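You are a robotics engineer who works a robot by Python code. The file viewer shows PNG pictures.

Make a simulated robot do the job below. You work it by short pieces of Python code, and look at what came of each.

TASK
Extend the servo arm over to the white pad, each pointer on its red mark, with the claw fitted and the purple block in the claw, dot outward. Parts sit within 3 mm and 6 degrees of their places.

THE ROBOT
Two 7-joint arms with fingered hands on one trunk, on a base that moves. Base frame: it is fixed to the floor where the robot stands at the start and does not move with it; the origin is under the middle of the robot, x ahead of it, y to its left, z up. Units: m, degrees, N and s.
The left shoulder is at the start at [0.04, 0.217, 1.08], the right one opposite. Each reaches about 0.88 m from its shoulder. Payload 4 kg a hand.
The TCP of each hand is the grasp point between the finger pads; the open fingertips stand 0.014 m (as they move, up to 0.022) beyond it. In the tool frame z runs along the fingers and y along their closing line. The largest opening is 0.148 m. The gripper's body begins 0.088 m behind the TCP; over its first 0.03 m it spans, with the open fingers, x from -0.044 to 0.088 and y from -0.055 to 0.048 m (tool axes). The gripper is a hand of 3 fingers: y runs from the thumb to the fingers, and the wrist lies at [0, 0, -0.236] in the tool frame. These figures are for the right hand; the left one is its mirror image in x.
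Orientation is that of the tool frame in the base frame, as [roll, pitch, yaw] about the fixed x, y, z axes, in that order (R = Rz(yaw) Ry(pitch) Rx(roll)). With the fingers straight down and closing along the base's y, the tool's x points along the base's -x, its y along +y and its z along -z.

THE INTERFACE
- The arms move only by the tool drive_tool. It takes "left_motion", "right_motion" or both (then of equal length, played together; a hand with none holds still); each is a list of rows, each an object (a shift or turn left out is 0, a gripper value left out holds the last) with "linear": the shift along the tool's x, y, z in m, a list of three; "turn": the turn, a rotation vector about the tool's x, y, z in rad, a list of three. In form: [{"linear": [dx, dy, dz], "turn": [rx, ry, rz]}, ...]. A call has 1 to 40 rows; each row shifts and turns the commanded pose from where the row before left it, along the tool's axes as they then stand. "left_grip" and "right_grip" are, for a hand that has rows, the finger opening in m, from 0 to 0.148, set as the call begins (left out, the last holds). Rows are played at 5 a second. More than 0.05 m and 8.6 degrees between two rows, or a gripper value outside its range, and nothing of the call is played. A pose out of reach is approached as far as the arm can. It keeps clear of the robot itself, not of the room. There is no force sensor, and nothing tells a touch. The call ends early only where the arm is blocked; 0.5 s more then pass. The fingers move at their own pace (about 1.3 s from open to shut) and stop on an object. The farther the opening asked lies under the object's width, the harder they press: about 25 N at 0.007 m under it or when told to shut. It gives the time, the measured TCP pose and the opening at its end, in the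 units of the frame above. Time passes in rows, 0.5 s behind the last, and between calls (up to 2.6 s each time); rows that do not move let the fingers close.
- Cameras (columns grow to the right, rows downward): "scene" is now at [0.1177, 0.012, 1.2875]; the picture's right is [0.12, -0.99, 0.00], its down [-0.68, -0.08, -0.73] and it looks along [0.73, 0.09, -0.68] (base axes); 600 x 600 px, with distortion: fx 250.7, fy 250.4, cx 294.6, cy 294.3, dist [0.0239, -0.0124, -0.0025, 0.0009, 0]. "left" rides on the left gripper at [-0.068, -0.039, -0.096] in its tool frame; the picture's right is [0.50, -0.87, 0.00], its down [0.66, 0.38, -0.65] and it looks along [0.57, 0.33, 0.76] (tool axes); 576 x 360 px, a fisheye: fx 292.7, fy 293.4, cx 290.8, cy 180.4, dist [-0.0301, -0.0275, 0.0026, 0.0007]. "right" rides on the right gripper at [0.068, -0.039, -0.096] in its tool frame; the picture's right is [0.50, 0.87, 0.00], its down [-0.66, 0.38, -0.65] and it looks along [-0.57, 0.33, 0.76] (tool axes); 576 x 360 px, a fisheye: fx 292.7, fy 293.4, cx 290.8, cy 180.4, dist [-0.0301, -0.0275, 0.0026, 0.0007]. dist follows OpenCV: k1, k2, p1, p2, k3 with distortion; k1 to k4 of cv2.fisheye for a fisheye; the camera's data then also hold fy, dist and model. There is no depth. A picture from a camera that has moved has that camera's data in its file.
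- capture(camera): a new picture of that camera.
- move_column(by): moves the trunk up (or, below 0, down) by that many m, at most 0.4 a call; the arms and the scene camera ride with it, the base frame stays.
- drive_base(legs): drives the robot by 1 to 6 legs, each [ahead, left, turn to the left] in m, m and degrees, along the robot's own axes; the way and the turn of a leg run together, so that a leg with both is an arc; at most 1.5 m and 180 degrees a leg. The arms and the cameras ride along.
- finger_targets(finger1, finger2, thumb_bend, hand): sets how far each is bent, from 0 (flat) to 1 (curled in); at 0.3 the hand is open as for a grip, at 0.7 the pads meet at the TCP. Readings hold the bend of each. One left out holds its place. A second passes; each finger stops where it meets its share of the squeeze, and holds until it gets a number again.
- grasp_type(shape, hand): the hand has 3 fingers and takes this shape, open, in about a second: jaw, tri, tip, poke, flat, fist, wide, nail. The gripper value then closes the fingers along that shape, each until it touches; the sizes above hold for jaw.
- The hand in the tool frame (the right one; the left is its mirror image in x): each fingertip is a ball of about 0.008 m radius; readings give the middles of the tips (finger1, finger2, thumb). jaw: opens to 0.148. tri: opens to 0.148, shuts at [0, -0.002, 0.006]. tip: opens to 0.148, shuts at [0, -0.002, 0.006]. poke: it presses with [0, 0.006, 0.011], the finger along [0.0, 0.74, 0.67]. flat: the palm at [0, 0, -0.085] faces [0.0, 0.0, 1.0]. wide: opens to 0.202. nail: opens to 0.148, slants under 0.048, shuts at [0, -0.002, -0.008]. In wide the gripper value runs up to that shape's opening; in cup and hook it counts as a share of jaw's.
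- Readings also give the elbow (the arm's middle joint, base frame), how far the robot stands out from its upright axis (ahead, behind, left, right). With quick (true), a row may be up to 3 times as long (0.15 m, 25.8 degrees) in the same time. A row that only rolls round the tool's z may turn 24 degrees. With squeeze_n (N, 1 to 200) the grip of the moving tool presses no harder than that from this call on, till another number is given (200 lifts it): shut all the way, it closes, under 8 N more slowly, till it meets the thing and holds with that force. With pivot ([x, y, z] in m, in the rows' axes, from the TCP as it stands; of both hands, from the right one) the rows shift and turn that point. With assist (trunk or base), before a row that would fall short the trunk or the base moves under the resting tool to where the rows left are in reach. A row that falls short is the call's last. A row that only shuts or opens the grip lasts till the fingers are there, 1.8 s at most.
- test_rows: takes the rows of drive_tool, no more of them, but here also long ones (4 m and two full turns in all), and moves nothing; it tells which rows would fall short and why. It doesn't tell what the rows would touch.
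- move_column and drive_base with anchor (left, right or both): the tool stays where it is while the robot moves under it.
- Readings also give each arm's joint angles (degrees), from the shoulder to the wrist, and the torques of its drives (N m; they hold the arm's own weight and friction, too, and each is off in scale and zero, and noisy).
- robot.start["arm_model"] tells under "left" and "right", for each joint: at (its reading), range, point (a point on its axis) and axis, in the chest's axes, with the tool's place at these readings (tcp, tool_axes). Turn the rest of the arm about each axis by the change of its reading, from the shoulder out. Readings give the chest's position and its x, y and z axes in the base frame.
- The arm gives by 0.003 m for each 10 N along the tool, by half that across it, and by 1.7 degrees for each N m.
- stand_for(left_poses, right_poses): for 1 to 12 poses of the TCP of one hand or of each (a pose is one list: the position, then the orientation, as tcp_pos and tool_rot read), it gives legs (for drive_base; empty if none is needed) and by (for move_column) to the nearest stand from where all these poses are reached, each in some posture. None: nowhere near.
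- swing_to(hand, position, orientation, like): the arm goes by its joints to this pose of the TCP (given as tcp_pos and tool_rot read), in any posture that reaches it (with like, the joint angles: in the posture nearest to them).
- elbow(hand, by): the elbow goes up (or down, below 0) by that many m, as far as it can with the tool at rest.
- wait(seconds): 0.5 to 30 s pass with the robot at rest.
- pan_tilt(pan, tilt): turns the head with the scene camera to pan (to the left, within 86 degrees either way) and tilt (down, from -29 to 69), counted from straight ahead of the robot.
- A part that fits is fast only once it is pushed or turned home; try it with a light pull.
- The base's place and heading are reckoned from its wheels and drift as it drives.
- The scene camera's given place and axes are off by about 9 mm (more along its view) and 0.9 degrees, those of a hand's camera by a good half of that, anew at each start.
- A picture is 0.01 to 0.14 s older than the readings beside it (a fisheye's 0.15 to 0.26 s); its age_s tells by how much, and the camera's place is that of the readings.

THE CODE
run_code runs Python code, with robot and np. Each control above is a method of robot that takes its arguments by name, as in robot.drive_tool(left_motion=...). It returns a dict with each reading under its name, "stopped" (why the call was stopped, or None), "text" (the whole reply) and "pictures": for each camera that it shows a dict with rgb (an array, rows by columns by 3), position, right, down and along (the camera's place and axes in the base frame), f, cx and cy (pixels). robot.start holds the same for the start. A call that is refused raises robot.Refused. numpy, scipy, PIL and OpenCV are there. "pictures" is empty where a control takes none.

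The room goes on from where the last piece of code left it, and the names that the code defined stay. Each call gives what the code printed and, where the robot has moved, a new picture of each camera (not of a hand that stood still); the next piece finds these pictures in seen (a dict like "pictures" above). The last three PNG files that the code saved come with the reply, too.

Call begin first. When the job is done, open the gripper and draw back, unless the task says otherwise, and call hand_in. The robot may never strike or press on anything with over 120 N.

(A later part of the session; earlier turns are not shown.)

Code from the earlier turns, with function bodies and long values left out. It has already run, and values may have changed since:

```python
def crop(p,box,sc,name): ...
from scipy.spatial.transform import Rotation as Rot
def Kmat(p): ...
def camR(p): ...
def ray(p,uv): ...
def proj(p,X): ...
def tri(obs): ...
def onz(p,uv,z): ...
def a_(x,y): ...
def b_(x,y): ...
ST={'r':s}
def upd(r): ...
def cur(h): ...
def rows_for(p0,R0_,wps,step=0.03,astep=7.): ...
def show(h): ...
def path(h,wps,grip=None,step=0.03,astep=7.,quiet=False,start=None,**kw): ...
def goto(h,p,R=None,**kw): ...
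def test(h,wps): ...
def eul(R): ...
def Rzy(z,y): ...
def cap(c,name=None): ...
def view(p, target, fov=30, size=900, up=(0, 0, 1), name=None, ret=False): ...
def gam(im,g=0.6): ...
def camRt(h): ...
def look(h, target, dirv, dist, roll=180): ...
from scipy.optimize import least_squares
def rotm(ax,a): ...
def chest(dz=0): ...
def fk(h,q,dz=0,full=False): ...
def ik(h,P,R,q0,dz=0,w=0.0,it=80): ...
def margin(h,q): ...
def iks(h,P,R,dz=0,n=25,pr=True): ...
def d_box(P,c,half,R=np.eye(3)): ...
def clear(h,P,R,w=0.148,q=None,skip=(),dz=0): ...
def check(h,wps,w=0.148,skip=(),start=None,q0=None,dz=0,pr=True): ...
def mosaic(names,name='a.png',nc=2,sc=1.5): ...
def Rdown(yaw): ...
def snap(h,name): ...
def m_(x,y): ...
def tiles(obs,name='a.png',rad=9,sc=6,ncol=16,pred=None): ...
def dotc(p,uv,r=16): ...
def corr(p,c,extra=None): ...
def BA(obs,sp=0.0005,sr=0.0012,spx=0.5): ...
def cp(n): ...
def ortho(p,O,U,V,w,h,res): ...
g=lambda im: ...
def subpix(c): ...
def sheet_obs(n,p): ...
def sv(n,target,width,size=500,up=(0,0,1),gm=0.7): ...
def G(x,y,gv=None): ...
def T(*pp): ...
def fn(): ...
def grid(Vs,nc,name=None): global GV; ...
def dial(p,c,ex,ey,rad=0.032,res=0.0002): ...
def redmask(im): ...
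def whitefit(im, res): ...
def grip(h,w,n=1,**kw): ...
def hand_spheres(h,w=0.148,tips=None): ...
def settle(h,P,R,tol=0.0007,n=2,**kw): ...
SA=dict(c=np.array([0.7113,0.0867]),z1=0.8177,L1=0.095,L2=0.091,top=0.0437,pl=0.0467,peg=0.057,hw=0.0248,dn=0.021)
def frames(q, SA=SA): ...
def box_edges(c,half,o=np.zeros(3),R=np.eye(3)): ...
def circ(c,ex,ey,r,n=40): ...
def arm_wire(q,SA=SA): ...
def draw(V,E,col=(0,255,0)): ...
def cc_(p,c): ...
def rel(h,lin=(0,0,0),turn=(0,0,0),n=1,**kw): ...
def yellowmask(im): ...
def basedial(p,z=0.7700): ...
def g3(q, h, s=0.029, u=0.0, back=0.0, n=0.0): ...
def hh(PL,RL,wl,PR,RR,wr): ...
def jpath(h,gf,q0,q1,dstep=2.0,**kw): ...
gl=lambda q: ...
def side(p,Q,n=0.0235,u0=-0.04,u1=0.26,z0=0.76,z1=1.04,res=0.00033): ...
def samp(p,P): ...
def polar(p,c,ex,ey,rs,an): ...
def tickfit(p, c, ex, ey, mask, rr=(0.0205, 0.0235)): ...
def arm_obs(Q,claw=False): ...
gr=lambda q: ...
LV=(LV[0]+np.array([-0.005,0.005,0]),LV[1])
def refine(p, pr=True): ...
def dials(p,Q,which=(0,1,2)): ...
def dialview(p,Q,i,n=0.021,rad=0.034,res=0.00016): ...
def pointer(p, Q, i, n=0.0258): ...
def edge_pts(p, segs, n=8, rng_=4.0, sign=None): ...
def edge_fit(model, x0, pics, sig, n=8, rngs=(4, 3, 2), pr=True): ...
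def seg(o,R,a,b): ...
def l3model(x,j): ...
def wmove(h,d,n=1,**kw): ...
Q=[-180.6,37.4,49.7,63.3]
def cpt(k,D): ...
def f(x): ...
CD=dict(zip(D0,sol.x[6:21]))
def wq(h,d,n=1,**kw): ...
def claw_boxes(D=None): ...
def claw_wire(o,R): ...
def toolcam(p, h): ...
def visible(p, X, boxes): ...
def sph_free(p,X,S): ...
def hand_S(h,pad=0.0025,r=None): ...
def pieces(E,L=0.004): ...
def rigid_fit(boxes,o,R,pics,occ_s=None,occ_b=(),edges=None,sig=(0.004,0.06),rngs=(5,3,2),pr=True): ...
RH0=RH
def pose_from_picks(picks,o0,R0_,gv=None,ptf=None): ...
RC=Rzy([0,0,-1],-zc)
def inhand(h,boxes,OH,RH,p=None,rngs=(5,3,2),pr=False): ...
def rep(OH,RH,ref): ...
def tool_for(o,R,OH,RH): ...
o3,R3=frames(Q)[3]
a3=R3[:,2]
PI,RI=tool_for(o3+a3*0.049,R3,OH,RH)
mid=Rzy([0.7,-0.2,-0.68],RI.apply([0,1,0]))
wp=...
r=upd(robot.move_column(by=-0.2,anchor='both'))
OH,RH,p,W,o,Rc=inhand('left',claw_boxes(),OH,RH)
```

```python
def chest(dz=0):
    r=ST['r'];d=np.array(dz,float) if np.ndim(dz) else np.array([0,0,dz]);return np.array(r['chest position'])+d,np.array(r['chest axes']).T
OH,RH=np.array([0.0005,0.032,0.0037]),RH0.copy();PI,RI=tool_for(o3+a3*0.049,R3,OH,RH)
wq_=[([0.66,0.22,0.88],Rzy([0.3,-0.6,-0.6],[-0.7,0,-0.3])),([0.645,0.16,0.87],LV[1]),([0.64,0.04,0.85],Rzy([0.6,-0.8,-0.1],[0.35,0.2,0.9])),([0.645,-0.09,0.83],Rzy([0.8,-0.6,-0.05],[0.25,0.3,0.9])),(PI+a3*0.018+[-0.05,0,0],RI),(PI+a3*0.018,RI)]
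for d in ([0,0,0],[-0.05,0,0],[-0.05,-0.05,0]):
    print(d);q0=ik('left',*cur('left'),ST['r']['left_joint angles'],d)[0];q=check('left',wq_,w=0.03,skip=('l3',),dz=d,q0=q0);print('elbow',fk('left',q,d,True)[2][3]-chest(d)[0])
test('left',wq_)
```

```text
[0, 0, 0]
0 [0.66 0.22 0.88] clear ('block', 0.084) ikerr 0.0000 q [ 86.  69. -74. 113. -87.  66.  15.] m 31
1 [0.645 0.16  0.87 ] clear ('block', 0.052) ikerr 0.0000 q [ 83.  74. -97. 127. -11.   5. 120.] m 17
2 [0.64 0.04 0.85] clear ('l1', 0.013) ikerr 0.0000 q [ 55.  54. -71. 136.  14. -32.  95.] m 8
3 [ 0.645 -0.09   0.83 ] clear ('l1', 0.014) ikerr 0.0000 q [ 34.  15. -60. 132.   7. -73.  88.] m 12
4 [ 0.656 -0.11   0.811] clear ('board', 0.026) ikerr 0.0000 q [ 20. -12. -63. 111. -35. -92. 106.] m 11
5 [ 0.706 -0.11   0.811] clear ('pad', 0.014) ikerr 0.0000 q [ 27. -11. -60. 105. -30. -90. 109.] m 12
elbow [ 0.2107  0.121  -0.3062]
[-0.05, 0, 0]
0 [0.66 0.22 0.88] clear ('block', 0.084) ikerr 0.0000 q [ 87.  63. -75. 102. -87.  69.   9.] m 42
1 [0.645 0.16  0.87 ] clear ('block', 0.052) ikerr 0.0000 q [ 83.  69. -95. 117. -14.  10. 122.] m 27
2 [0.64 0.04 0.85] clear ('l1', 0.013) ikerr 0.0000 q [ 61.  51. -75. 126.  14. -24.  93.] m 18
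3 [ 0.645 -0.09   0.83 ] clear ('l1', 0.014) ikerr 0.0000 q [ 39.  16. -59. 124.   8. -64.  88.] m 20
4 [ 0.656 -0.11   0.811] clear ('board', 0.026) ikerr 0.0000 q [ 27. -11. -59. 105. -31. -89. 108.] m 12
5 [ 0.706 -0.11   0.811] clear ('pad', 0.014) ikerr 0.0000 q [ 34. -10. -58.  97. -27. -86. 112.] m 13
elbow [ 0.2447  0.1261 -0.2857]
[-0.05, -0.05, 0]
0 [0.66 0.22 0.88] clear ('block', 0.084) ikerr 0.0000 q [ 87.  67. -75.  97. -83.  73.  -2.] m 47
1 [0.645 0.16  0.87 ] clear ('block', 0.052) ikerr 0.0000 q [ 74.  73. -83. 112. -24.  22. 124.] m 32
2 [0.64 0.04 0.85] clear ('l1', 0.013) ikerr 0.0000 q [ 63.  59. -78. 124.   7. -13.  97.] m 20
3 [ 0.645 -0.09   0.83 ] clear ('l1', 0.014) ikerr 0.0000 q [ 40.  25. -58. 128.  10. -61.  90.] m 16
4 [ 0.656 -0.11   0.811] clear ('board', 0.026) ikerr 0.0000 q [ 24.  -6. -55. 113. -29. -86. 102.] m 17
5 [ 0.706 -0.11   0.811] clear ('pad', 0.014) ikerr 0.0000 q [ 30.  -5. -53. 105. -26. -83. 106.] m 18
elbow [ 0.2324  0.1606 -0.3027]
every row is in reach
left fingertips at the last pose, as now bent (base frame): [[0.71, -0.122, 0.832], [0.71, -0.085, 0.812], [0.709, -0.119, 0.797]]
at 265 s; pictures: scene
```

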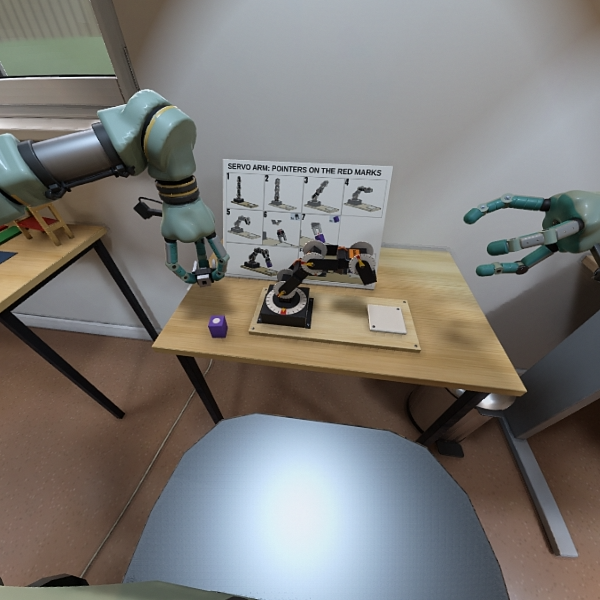

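```python
wq_[2]=([0.632,0.04,0.85],wq_[2][1]);wq_[3]=([0.637,-0.09,0.83],wq_[3][1]);wq_[1]=([0.64,0.16,0.87],wq_[1][1])
r=path('left',wq_[:2],step=0.015,astep=5)
OHx,RHx,p,W,o,Rc=inhand('left',claw_boxes(),OH,RH);rep(OHx,RHx,RH0)
test('left',wq_[2:])
```

```text
left [0.6383, 0.1611, 0.8694] [101.1, 31.3, 37.6] w 0.027 J [69.0, 75.6, -80.3, 128.7, -53.2, 7.6, 159.6] el [0.3231, 0.562, 0.9405]
  in hand [-1.2 31.3  6.3] [ 3.4 -0.3  1.5] [[-0.019, 0.0108, 0.0055], [0.0222, 0.0126, 0.0057], [-0.0001, -0.0166, 0.0056]] 0.027
every row is in reach
left fingertips at the last pose, as now bent (base frame): [[0.713, -0.122, 0.83], [0.713, -0.085, 0.811], [0.712, -0.119, 0.796]]
at 275 s; pictures: scene, left
```

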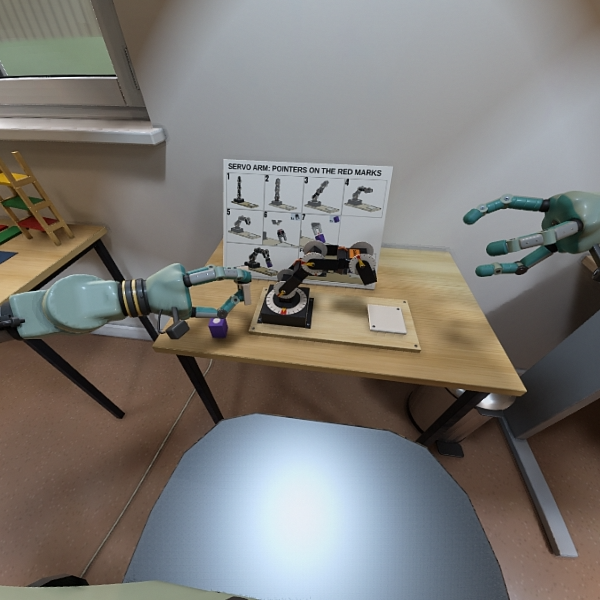

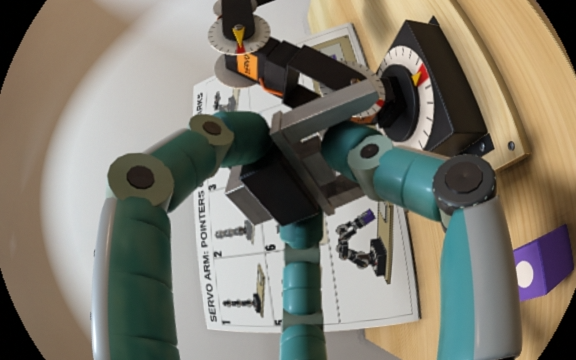

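```python
check('left',wq_[2:5],w=0.03)
r=path('left',wq_[2:5],step=0.015,astep=5)
pl=snap('left','L29')
tg=o3+a3*0.06
for az,el,roll in [(90,0,-90),(100,0,-90),(100,-5,-120),(105,0,-60),(100,0,180),(100,0,90)]:
    d=[np.cos(np.radians(az)),np.sin(np.radians(az)),np.tan(np.radians(el))]
    P,R=look('right',tg,d,0.20,roll);print(az,el,roll,R.as_matrix()[:,2].round(2),'hh',hh(PI,RI,0.03,P,R,0.148),hh(*cur('left'),0.03,P,R,0.148),end=' ');check('right',[(P,R)])
```

```text
0 [0.632 0.04  0.85 ] clear ('l1', 0.02) ikerr 0.0000 q [ 58.  54. -75. 137.   9. -33. 101.] m 7
1 [ 0.637 -0.09   0.83 ] clear ('l3', 0.019) ikerr 0.0000 q [ 35.  15. -62. 133.   7. -75.  90.] m 11
2 [ 0.656 -0.11   0.811] clear ('l3', 0.019) ikerr 0.0000 q [ 21. -12. -63. 111. -34. -92. 106.] m 11
left [0.657, -0.1099, 0.8093] [89.9, 29.5, 89.7] w 0.0271 J [46.0, -5.1, -85.3, 111.3, 2.4, -133.0, 146.4] el [0.4722, 0.1536, 0.7289]
90 0 -90 [-0.63  0.77  0.  ] hh 0.041 0.049 0 [ 0.709 -0.167  0.845] clear ('l3', 0.026) ikerr 0.6748 q [ 102.  -22. -146.    3. -110.  163. -139.] m 1
100 0 -90 [-0.76  0.65  0.  ] hh 0.045 0.06 0 [ 0.723 -0.165  0.845] clear ('l3', 0.027) ikerr 0.6643 q [ 101.  -22. -146.    3. -112.  163. -140.] m 1
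100 -5 -120 [-0.67  0.64 -0.38] hh 0.044 0.062 0 [ 0.723 -0.165  0.852] clear ('l3', 0.02) ikerr 0.5276 q [ 103.  -11. -137.   18. -103.  153.  -96.] m 10
105 0 -60 [-0.73  0.61  0.32] hh 0.039 0.063 0 [ 0.729 -0.164  0.845] clear ('table', -0.009) ikerr 0.7409 q [ 109.  -18. -137.   20. -108.  150. -113.] m 5
100 0 180 [-0.14  0.76 -0.63] hh 0.03 0.059 0 [ 0.723 -0.165  0.845] clear ('l2', 0.016) ikerr 0.0000 q [ 86.  43. -78.  71. -77.  98.  17.] m 66
100 0 90 [ 0.49  0.87 -0.  ] hh 0.005 -0.008 0 [ 0.723 -0.165  0.845] clear ('l3', 0.026) ikerr 0.0000 q [ 34.  52. -34. 105. -61.  35. -42.] m 39
at 281 s; pictures: scene, left
```

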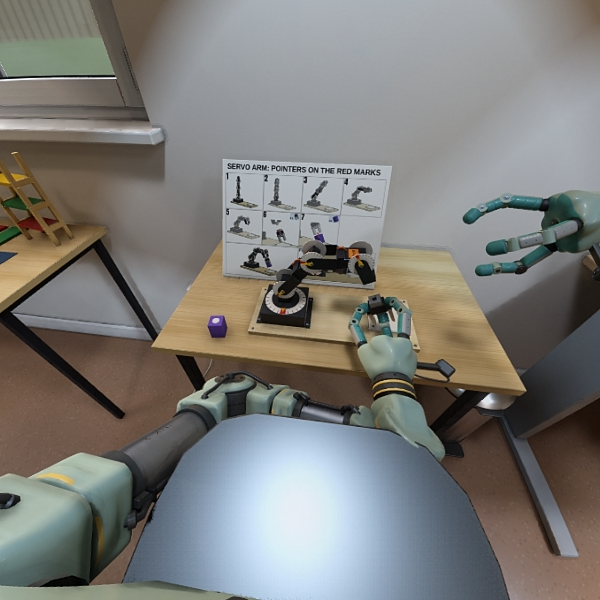

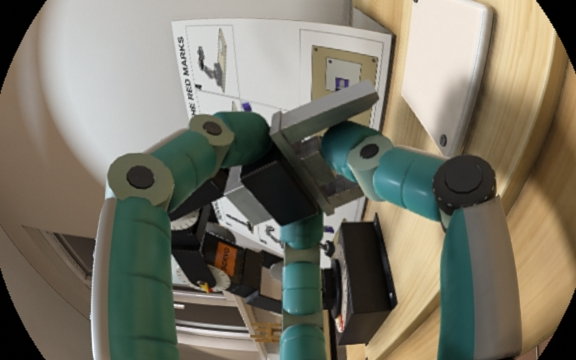

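```python
print(tri([(cp('L0'),m_(352,131)),(cp('L1'),m_(1033,50)),(cp('R4'),m_(577,92)),(cp('R5'),m_(1644,176)),(cp('R6'),m_(768,678))]),tri([(cp('R6'),m_(56,717)),(cp('R8'),(105,38)),(cp('R1'),(143,0))][:2]))
q=np.array(ST['r']['left_joint angles'])
for d in (0.018,0.0):
    q2,e=ik('left',PI+a3*d,RI,q);print(q2.round(0),fk('left',q2,0,True)[2][2:6].round(3))
test('left',[(PI+a3*0.018,RI),(PI,RI)])
```

```text
(array([0.5814, 0.3627, 0.7197]), [0.5, 1.2, 0.2, 0.6, 0.7]) (array([ 0.5717, -0.3877,  0.7131]), [0.6, 0.7])
[  52.   -3.  -85.  105.    5. -124.  148.] [[ 0.295  0.208  0.911]
 [ 0.497  0.165  0.757]
 [ 0.504  0.072  0.763]
 [ 0.47  -0.108  0.812]]
[  53.   -2.  -83.  108.    6. -126.  146.] [[ 0.296  0.21   0.912]
 [ 0.501  0.171  0.761]
 [ 0.507  0.078  0.771]
 [ 0.47  -0.099  0.827]]
every row is in reach
left fingertips at the last pose, as now bent (base frame): [[0.713, -0.112, 0.848], [0.713, -0.075, 0.829], [0.712, -0.109, 0.814]]
at 281 s; pictures: scene
```

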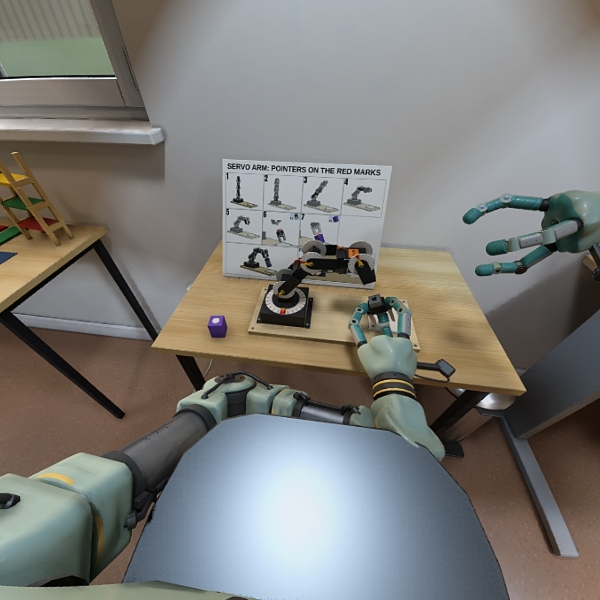

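```python
d=[np.cos(np.radians(92)),np.sin(np.radians(92)),-0.12]
RS=look('right',tg,d,0.215,180);print(RS[0],RS[1].as_matrix(),hh(PI,RI,0.03,*RS,0.148),hh(PI+a3*0.02,RI,0.03,*RS,0.148));check('right',[(RS[0]+[0,-0.05,0.03],RS[1]),RS])
r=path('right',[(RS[0]+[0,-0.05,0.03],RS[1]),RS],grip=0.148,step=0.02)
pr=refine(cc_(snap('right','R16'),'R'))
r=goto('left',PI+a3*0.02,RI,step=0.008)
pl=refine(cc_(snap('left','L30'),'L'));pr=refine(cc_(cap('right','R17'),'R'))
P,R=cur('left');oc=P+R.apply(OH);Rc=R.as_matrix()@RH
grid([draw(draw(sv(p,tg+a3*0.01,0.11,800),arm_wire(Q)[-24:]),claw_wire(oc,Rc)[:24],(255,0,0)) for p in (pl,pr)],2)
```

```text
[ 0.7126 -0.1809  0.856 ] [[-0.4769 -0.8786 -0.0256]
 [-0.6417  0.3281  0.6932]
 [-0.6006  0.347  -0.7203]] 0.018 0.016
0 [ 0.713 -0.231  0.886] clear ('l2', 0.077) ikerr 0.0000 q [ 93.  51. -81.  77. -82. 100.  25.] m 64
1 [ 0.713 -0.181  0.856] clear ('l2', 0.024) ikerr 0.0000 q [ 89.  48. -80.  82. -81.  91.  34.] m 62
right [0.7137, -0.1804, 0.8554] [154.2, 36.6, -126.7] w 0.1482 J [80.4, 46.9, -63.6, 83.8, -93.8, 100.2, 34.9] el [0.4767, -0.4647, 0.9482]
refine 9 [-1.2  0.1 -0.6] [ 0.08  0.17 -0.19] rms 0.14
left [0.7076, -0.1104, 0.8111] [90.1, 29.4, 89.3] w 0.0276 J [51.8, -3.2, -84.4, 105.0, 4.3, -124.4, 147.2] el [0.4965, 0.1647, 0.7532]
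refine 7 [0.1 2.7 0.5] [-0.1   0.16 -0.1 ] rms 0.23
refine 8 [-1.2 -0.1 -0.5] [ 0.07  0.17 -0.19] rms 0.15
at 287 s; pictures: scene, right, left, p040.png
```

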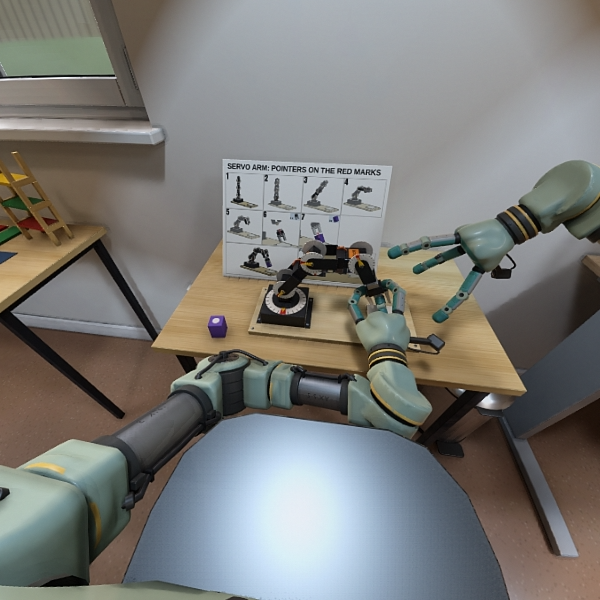

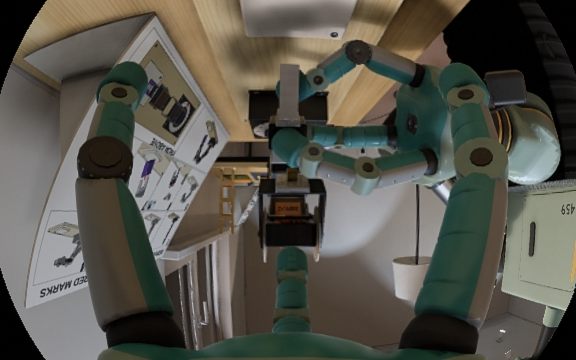

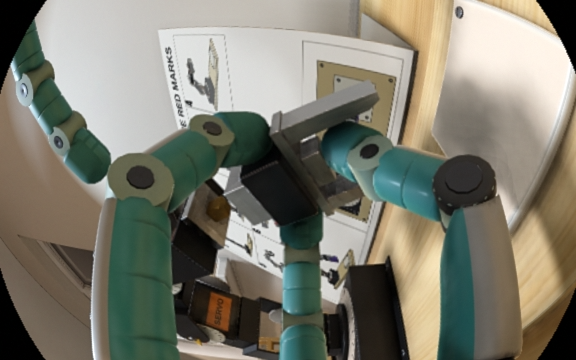

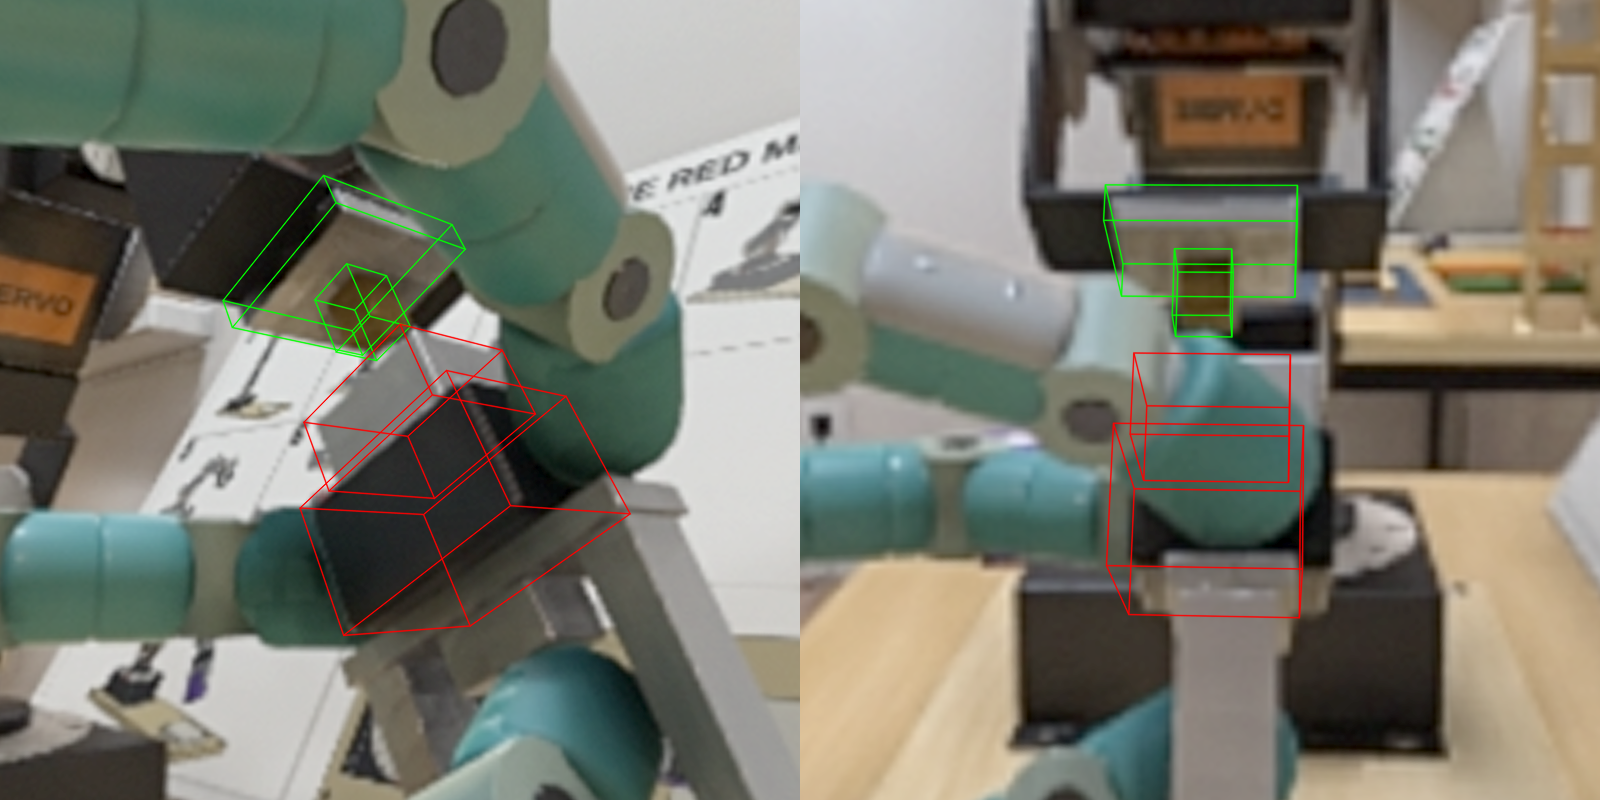

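```python
grid([sv(pl,tg+a3*0.012,0.085,950,gm=0.55),sv(pr,tg+a3*0.022,0.12,950,gm=0.55)],2)
```

```text
at 287 s; pictures: p041.png
```

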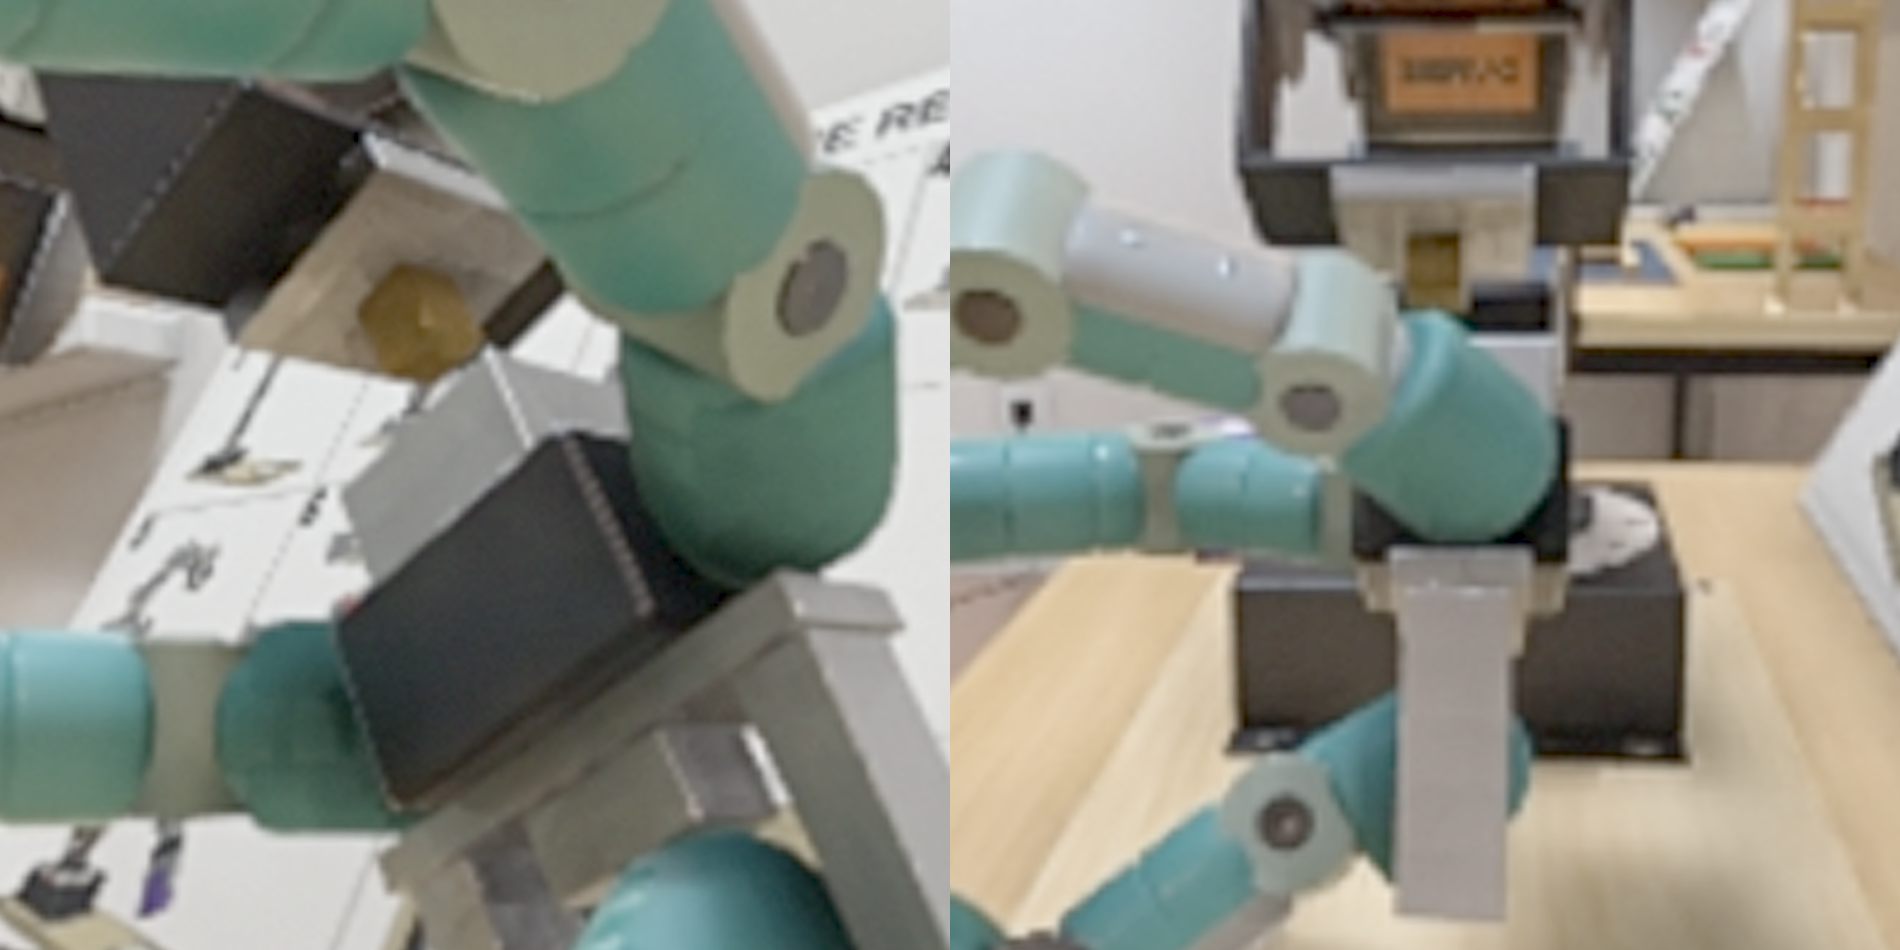

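```python
D=CD;hw=SA['hw'];tp=SA['top']
ck=[((D['sx'],D['sy'],0),(341,492)),((D['sx'],-D['sy'],0),(491,350)),((D['bx'],D['by'],D['sz']),(335,620)),((D['bx'],-D['by'],D['sz']),(558,434)),((D['bx'],-D['by'],D['bz']),(651,613)),((D['bx'],D['by'],D['bz']),(396,808)),
((D['px'],-D['py'],D['bz']),(772,572)),((D['px'],-D['py'],D['pz']),(797,625)),((D['px'],D['py'],D['bz']),(381,853)),((-D['px'],-D['py'],D['bz']),(885,590)),((-D['px'],-D['py'],D['pz']),(905,632)),
((-D['sx'],-D['sy'],0),(1559,334)),((-D['bx'],-D['by'],D['sz']),(1568,420)),((-D['bx'],-D['by'],D['bz']),(1567,562)),((D['bx'],-D['by'],D['bz']),(1357,558)),((D['px'],-D['py'],D['bz']),(1391,549)),((-D['px'],-D['py'],D['bz']),(1528,549)),((D['px'],-D['py'],D['pz']),(1392,585)),((-D['px'],-D['py'],D['pz']),(1527,587)),((D['jx'],-D['jy'],D['jz']),(1398,914)),((-D['jx'],-D['jy'],D['jz']),(1503,918))]
def lk(a,b,pl_):return [((a,b,pl_),(238,344)),((a,-b,pl_),(379,167)),((a,-b,tp),(364,135)),((a,b,tp),(224,312)),((hw,.012,tp),(103,282)),((hw,-.012,tp),(248,85)),
((hw,-.012,tp),(1243,168)),((-hw,-.012,tp),(1627,168)),((hw,.012,tp),(1267,244)),((-hw,.012,tp),(1622,243)),((a,-b,pl_),(1336,199)),((-a,-b,pl_),(1535,199)),((0,0,pl_+0.005),(420,322)),((0,0,pl_+0.005),(1434,272))]
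gv=GV
def f(x):
    o=oc+Rc@x[:3];R=Rc@Rot.from_rotvec(x[3:6]).as_matrix();ol=o3+R3@x[6:9];Rl=R3@Rot.from_rotvec(x[9:12]).as_matrix();cams=[corr(gv[0][0],x[12:18]),gv[0][1]];r=[]
    for (oo,RR,L) in ((o,R,ck),(ol,Rl,lk(*x[18:21]))):
        for X,q in L:r.append((proj(cams[q[0]//950],oo+RR@np.array(X))[0]-[q[0]%950,q[1]])/3)
    r+=[x[6:9]/0.002,x[9:12]/0.015,x[12:15]/0.0015,x[15:18]/0.004,(x[18:21]-[0.0125,0.0125,0.048])/0.002]
    return np.concatenate(r)
sol=least_squares(f,np.r_[np.zeros(18),0.0125,0.0125,0.048],x_scale=1e-3,loss='soft_l1');x=sol.x
o=oc+Rc@x[:3];R=Rc@Rot.from_rotvec(x[3:6]).as_matrix();ol=o3+R3@x[6:9];Rl=R3@Rot.from_rotvec(x[9:12]).as_matrix()
print('res',np.abs(sol.fun[:70]).mean()*3,x.round(4));print('socket in link frame mm',(Rl.T@(o-ol)*1e3).round(1),'rot deg',np.degrees(Rot.from_matrix(Rl.T@R).as_rotvec()).round(1))
print((sol.fun[:70]*3).reshape(-1,2).round(0).tolist())
```

```text
res 2.270008997842494 [-0.0039  0.0025 -0.0014 -0.0327  0.0084  0.0065 -0.0008  0.0011  0.001
  0.0002 -0.0005  0.0059 -0.0014  0.0004  0.0027  0.0006 -0.0003  0.0011
  0.0122  0.0118  0.0479]
socket in link frame mm [-5.   1.2 64.9] rot deg [-2.1  0.7  0.1]
[[3.0, -0.0], [1.0, 1.0], [0.0, 1.0], [2.0, -9.0], [-1.0, 19.0], [1.0, 5.0], [0.0, 3.0], [-1.0, -3.0], [-5.0, -2.0], [-2.0, -2.0], [1.0, -1.0], [-4.0, 2.0], [0.0, -7.0], [-1.0, 3.0], [4.0, 2.0], [1.0, -3.0], [1.0, 1.0], [-2.0, -5.0], [1.0, -3.0], [2.0, 2.0], [-3.0, 2.0], [-3.0, -2.0], [1.0, 0.0], [0.0, -2.0], [-1.0, -4.0], [2.0, 1.0], [-1.0, 3.0], [-3.0, -1.0], [5.0, -1.0], [-1.0, 1.0], [-1.0, 2.0], [1.0, -1.0], [-4.0, -0.0], [1.0, 3.0], [3.0, 0.0]]
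at 287 s; pictures: none, as the robot has not moved
```

```python
SA['pl']=0.0479;SA['peg']=0.0575
L3B=[(np.array([0,0,tp-0.0012]),np.array([hw,0.012,0.0012])),(np.array([0,0,(tp+SA['pl'])/2]),np.array([0.012,0.012,(SA['pl']-tp)/2])),(np.array([0,0,(SA['peg']+SA['pl'])/2]),np.array([0.0034,0.0034,(SA['peg']-SA['pl'])/2]))]+[(np.array([sg*(hw-0.0012),0,0.034]),np.array([0.0012,0.012,0.0085])) for sg in (-1,1)]
cl=corr(pl,x[12:18]);Rk=camR(cl);REL=dict(o=Rk.T@(o-cl['position']),R=Rk.T@R)   # claw in the left camera's frame
LK=[ol,Rl]
def joint_fit(pl,pr,LK,REL,holder=0,boxesA=None,boxesB=None,hands=('left',),rngs=(5,3,2,2),show_=True,tgt=None,wid=(0.085,0.11),psig=0.0015):
    # pictures [holder cam, other cam]; A = fixed thing (pose LK), B = held thing (REL in the holder camera)
    boxesA=boxesA or L3B;boxesB=boxesB or claw_boxes()
    EA=pieces([e for c,h in boxesA for e in box_edges(c,h)],0.003);EB=pieces([e for c,h in boxesB for e in box_edges(c,h)],0.003)
    x=np.zeros(12);S=np.vstack([hand_S(h,0.0035) for h in hands])
    def poses(x):
        cl=corr(pl,x[6:]);Rk=camR(cl);return LK[0]+LK[1]@x[:3],LK[1]@Rot.from_rotvec(x[3:6]).as_matrix(),cl['position']+Rk@REL['o'],Rk@REL['R'],cl
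    Rk0=camR(corr(pl,np.zeros(6)))
    for rg in rngs:
        oa,Ra,ob,Rb,cl=poses(x);bx=[(c,h,oa,Ra) for c,h in boxesA]+[(c,h,ob,Rb) for c,h in boxesB]
        def vis(p,E,o,R):m=(E@R.T+o).mean(1);return E[visible(p,m,bx)&sph_free(p,m,S)]
        A0,A1,B1=vis(cl,EA,oa,Ra),vis(pr,EA,oa,Ra),vis(pr,EB,ob,Rb)
        def model(x,j):
            oa,Ra,ob,Rb,cl=poses(x)
            if j==0:return ((A0@Ra.T+oa)-cl['position'])@camR(cl)@Rk0.T+pl['position']
            return np.concatenate([A1@Ra.T+oa,B1@Rb.T+ob])
        xs=x.copy();sig=np.r_[[0.001]*3,[0.008]*3,[psig]*3,[0.004]*3]
        M=[edge_pts(p,model(x,j),1,rg) for j,p in enumerate((pl,pr))]
        def f(x):
            r=[]
            for j,p in enumerate((pl,pr)):
                Sg=model(x,j);P=Sg[[m[0] for m in M[j]]].mean(1);r.append(((proj(p,P)-np.array([m[2] for m in M[j]]))*np.array([m[3] for m in M[j]])).sum(1)/0.6)
            return np.r_[np.concatenate(r),x/sig]
        sol=least_squares(f,x,x_scale=sig,loss='cauchy',f_scale=1.5);x=sol.x
    oa,Ra,ob,Rb,cl=poses(x);d=Ra.T@(ob-oa);rv=np.degrees(Rot.from_matrix(Ra.T@Rb).as_rotvec())
    print('held in fixed frame mm',(d*1e3).round(1),'deg',rv.round(1),'| fixed moved',(x[:3]*1e3).round(1),np.degrees(x[3:6]).round(1),'| n',[len(m) for m in M],'med %.2f'%(np.median(np.abs(sol.fun[:-12]))*0.6))
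    if show_:
        t=tgt if tgt is not None else ob+Rb[:,2]*0.003
        grid([draw(sv(pl,t,wid[0],750,gm=0.55),model(x,0)),draw(sv(pr,t+Rb[:,2]*0.01,wid[1],750,gm=0.55),model(x,1))],2)
    return [oa,Ra],ob,Rb
def correct(h,ob,Rb,ot,Rt,n=3,rot=True):
    # move the hand so that the held frame (ob,Rb) goes to (ot,Rt)
    P,R=cur(h);dR=Rt@Rb.T if rot else np.eye(3);P1=ot+dR@(P-ob);R1=Rot.from_matrix(dR)*R
    lin=R.inv().apply(P1-P);rv=np.degrees((R.inv()*R1).as_rotvec());return rel(h,lin=lin,turn=rv,n=n)
r=correct('left',o,R,ol+Rl[:,2]*0.0645,Rl)
pl=refine(cc_(snap('left','L31'),'L'));pr=refine(cc_(cap('right'),'R'))
LK,ob,Rb=joint_fit(pl,pr,LK,REL)
```

```text
left [0.7041, -0.1119, 0.8122] [89.5, 31.5, 89.5] w 0.0276 J [50.8, -4.0, -83.9, 105.0, 2.9, -124.8, 148.4] el [0.4928, 0.1621, 0.7515]
refine 6 [-0.   2.5 -0.4] [-0.12  0.08 -0.09] rms 0.17
refine 8 [-1.2 -0.1 -0.5] [ 0.06  0.16 -0.19] rms 0.16
held in fixed frame mm [-0.5  1.3 63.6] deg [ 1.1  0.3 -0.6] | fixed moved [-0.1 -5.   2.2] [-0.   0.1  0.1] | n [36, 337] med 0.44
at 289 s; pictures: scene, left, p042.png
```

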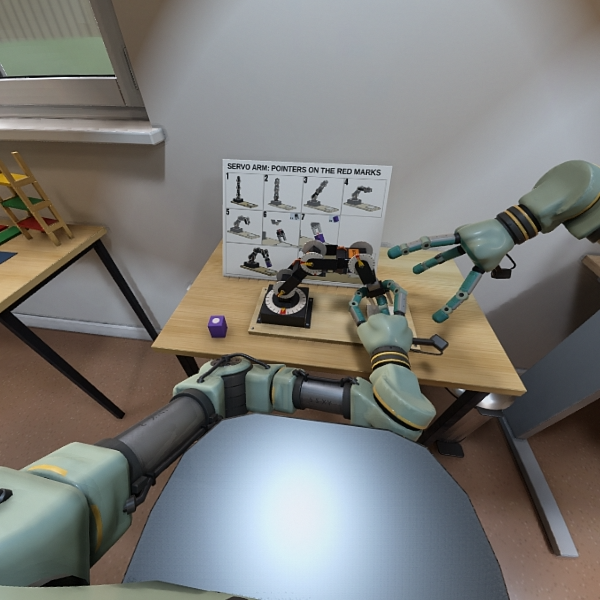

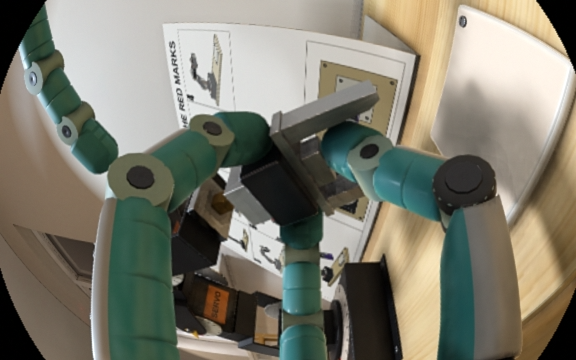

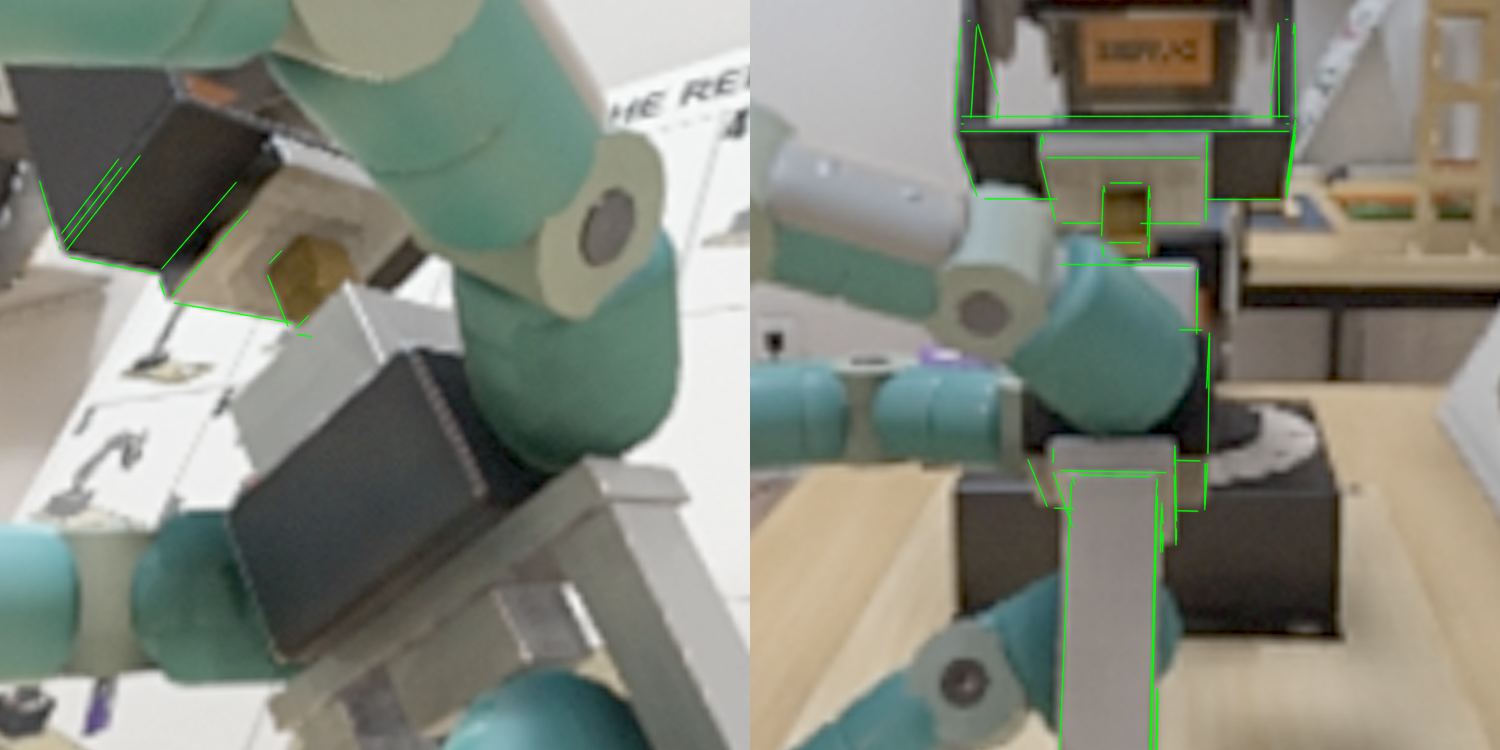

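```python
import inspect
def joint_fit(pl,pr,LK,REL,boxesA=None,boxesB=None,hands=('left',),rngs=(5,3,2,2),show_=True,tgt=None,wid=(0.085,0.11),psig=0.0015,lsig=(0.0001,0.001),pad=0.002,w1=2.0):
    boxesA=boxesA or L3B;boxesB=boxesB or claw_boxes()
    EA=pieces([e for c,h in boxesA for e in box_edges(c,h)],0.003);EB=pieces([e for c,h in boxesB for e in box_edges(c,h)],0.003)
    x=np.zeros(12);S=np.vstack([hand_S(h,pad) for h in hands])
    def poses(x):
        cl=corr(pl,x[6:]);Rk=camR(cl);return LK[0]+LK[1]@x[:3],LK[1]@Rot.from_rotvec(x[3:6]).as_matrix(),cl['position']+Rk@REL['o'],Rk@REL['R'],cl
    Rk0=camR(corr(pl,np.zeros(6)))
    for rg in rngs:
        oa,Ra,ob,Rb,cl=poses(x);bx=[(c,h,oa,Ra) for c,h in boxesA]+[(c,h,ob,Rb) for c,h in boxesB]
        def vis(p,E,o,R):m=(E@R.T+o).mean(1);return E[visible(p,m,bx)&sph_free(p,m,S)]
        A0,A1,B1=vis(cl,EA,oa,Ra),vis(pr,EA,oa,Ra),vis(pr,EB,ob,Rb)
        def model(x,j):
            oa,Ra,ob,Rb,cl=poses(x)
            if j==0:return ((A0@Ra.T+oa)-cl['position'])@camR(cl)@Rk0.T+pl['position']
            return np.concatenate([A1@Ra.T+oa,B1@Rb.T+ob])
        sig=np.r_[[lsig[0]]*3,[lsig[1]]*3,[psig]*3,[0.004]*3]
        M=[edge_pts(p,model(x,j),1,rg) for j,p in enumerate((pl,pr))]
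        def f(x):
            r=[]
            for j,p in enumerate((pl,pr)):
                if not M[j]:continue
                Sg=model(x,j);P=Sg[[m[0] for m in M[j]]].mean(1);e=((proj(p,P)-np.array([m[2] for m in M[j]]))*np.array([m[3] for m in M[j]])).sum(1)/0.6
                r.append(np.sign(e)*np.sqrt(2.25*np.log1p(e*e/2.25))/(1,w1)[j])
            return np.r_[np.concatenate(r),x/sig]
        sol=least_squares(f,x,x_scale=sig);x=sol.x
    oa,Ra,ob,Rb,cl=poses(x);d=Ra.T@(ob-oa);rv=np.degrees(Rot.from_matrix(Ra.T@Rb).as_rotvec())
    print('held in fixed frame mm',(d*1e3).round(1),'deg',rv.round(1),'| fixed moved',(x[:3]*1e3).round(1),np.degrees(x[3:6]).round(1),'| cam',(x[6:9]*1e3).round(1),'| n',[len(m) for m in M])
    if show_:
        t=tgt if tgt is not None else ob+Rb[:,2]*0.003
        grid([draw(sv(pl,t,wid[0],750,gm=0.55),model(x,0)),draw(sv(pr,t+Rb[:,2]*0.01,wid[1],750,gm=0.55),model(x,1))],2)
    return [oa,Ra],ob,Rb
LK=[ol,Rl]
_,ob,Rb=joint_fit(refine(cp('L30')),cp('R17') if 0 else refine(cp('R17')),LK,REL,show_=False,hands=('left',))
_,ob,Rb=joint_fit(pl,pr,LK,REL,show_=False)
```

```text
refine 7 [0.1 2.7 0.5] [-0.1   0.16 -0.1 ] rms 0.23
refine 8 [-1.2 -0.1 -0.5] [ 0.07  0.17 -0.19] rms 0.15
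held in fixed frame mm [-5.   3.  64.8] deg [-2.1  0.7 -0.1] | fixed moved [-0. -0.  0.] [ 0. -0.  0.] | cam [-0.7  1.1  3.7] | n [85, 342]
held in fixed frame mm [-0.1  1.3 64.2] deg [ 0.  -0.  -0.2] | fixed moved [-0.  -0.   0.1] [ 0. -0.  0.] | cam [-1.   1.2  3.4] | n [80, 346]
at 289 s; pictures: none, as the robot has not moved
```

```python
_,ob,Rb=joint_fit(pl,pr,LK,REL,show_=False)
# pose of left camera consistent with the fit
def cam_from_held(pl,ob,Rb,REL):
    q=dict(pl);Rk=Rb@REL['R'].T;q['position']=ob-Rk@REL['o'];q['right'],q['down'],q['along']=Rk.T;return q
cl=cam_from_held(pl,ob,Rb,REL);t=ob-Rb[:,2]*0.004
V0=sv(cl,t,0.06,950,gm=0.55);V=sv(cl,t,0.06,950,gm=0.55)
draw(V,[e for c,h in L3B[:3] for e in box_edges(c,h,*LK)]);draw(V,claw_wire(ob,Rb)[:36],(255,0,0));grid([V0,V],2)
```

```text
held in fixed frame mm [-0.1  1.3 64.2] deg [ 0.  -0.  -0.2] | fixed moved [-0.  -0.   0.1] [ 0. -0.  0.] | cam [-1.   1.2  3.4] | n [80, 346]
at 289 s; pictures: p043.png
```

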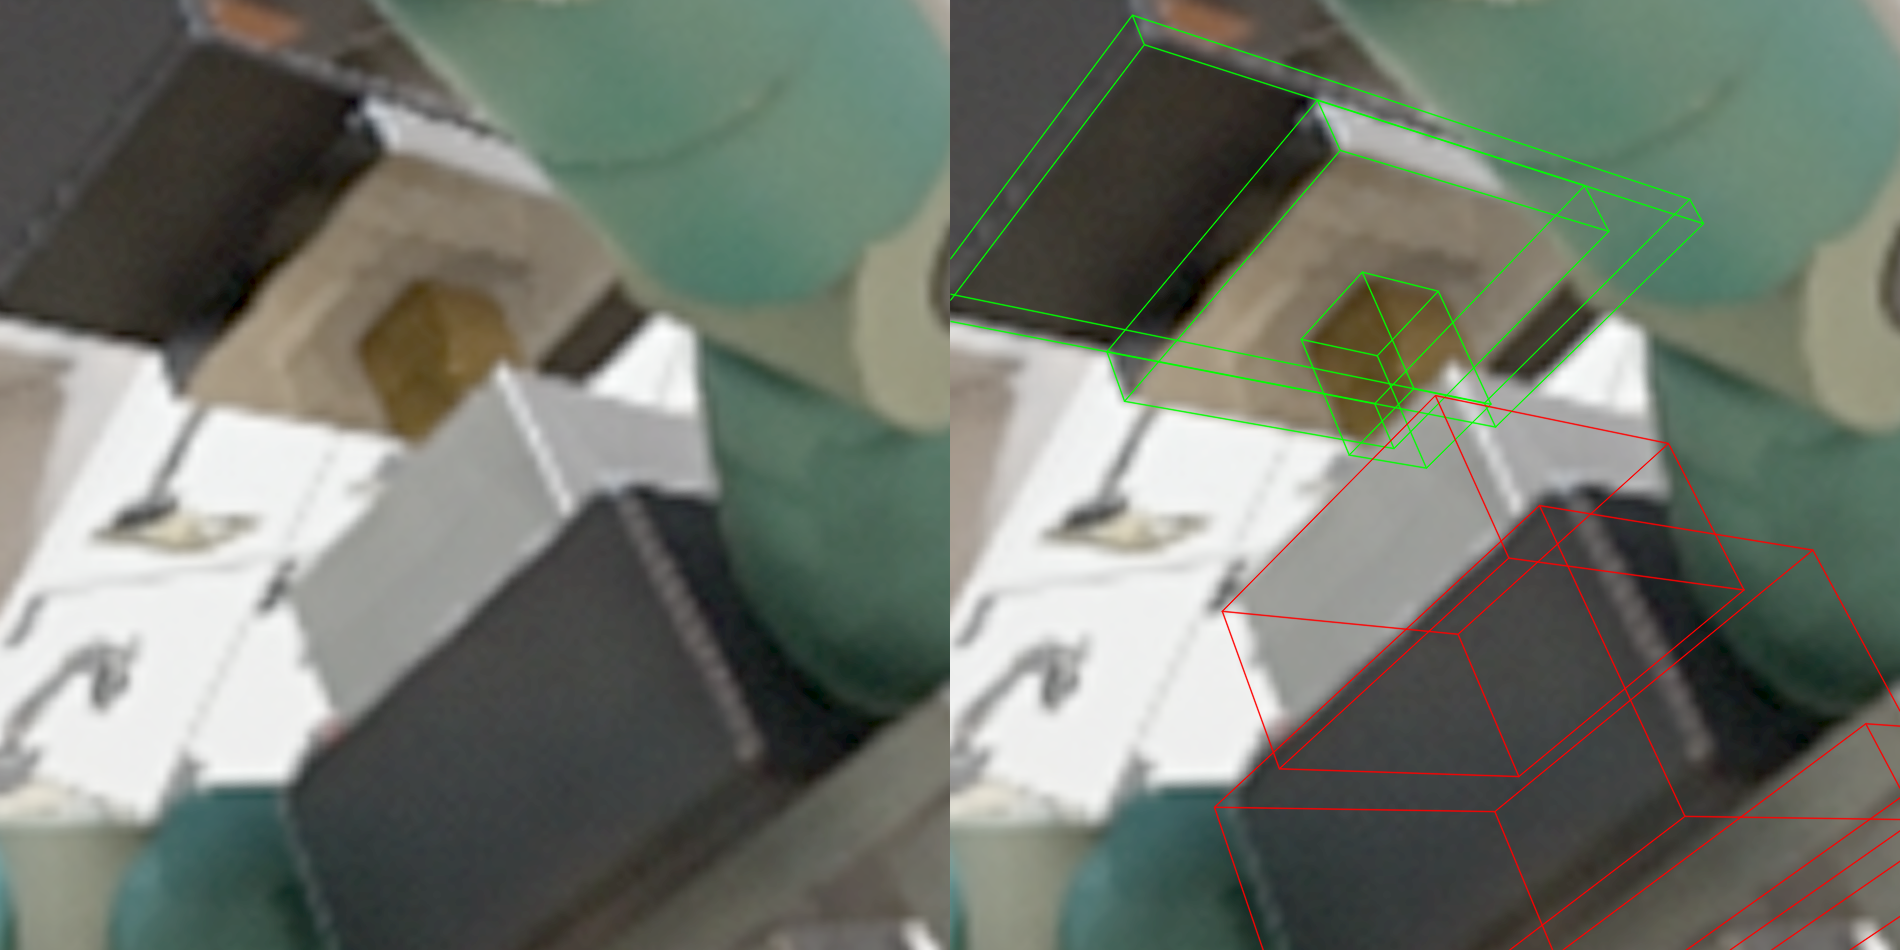

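```python
V1=gv[0][0];V1c=corr(V1,x[12:18]);src=corr(V1['src'],np.zeros(6));dR=camR(corr(V1,np.zeros(6)))@camR(V1c).T
o_=V1['position']+dR@(o-V1c['position']);R_=dR@R;Rk=camR(src);REL=dict(o=Rk.T@(o_-src['position']),R=Rk.T@R_)
_,ob,Rb=joint_fit(refine(cp('L30')),refine(cp('R17')),LK,REL,show_=False)
_,ob,Rb=joint_fit(pl,pr,LK,REL,show_=False)
cl=cam_from_held(pl,ob,Rb,REL);t=ob-Rb[:,2]*0.004
V=sv(cl,t,0.06,800,gm=0.55);draw(V,[e for c,h in L3B[:3] for e in box_edges(c,h,*LK)]);draw(V,claw_wire(ob,Rb)[:36],(255,0,0))
V2=sv(pr,t,0.07,800,gm=0.55);draw(V2,[e for c,h in L3B[:3] for e in box_edges(c,h,*LK)]);draw(V2,claw_wire(ob,Rb)[:36],(255,0,0));grid([V,V2],2)
```

```text
refine 7 [0.1 2.7 0.5] [-0.1   0.16 -0.1 ] rms 0.23
refine 8 [-1.2 -0.1 -0.5] [ 0.07  0.17 -0.19] rms 0.15
held in fixed frame mm [-5.2  1.  64.9] deg [-2.3  0.8  0. ] | fixed moved [-0.  -0.   0.1] [ 0. -0.  0.] | cam [-0.1  1.2  2.6] | n [84, 343]
held in fixed frame mm [-0.3 -0.8 64.1] deg [-0.1  0.1 -0.1] | fixed moved [-0.  -0.   0.1] [ 0. -0.  0.] | cam [-0.5  1.3  2.3] | n [79, 346]
at 289 s; pictures: p044.png
```

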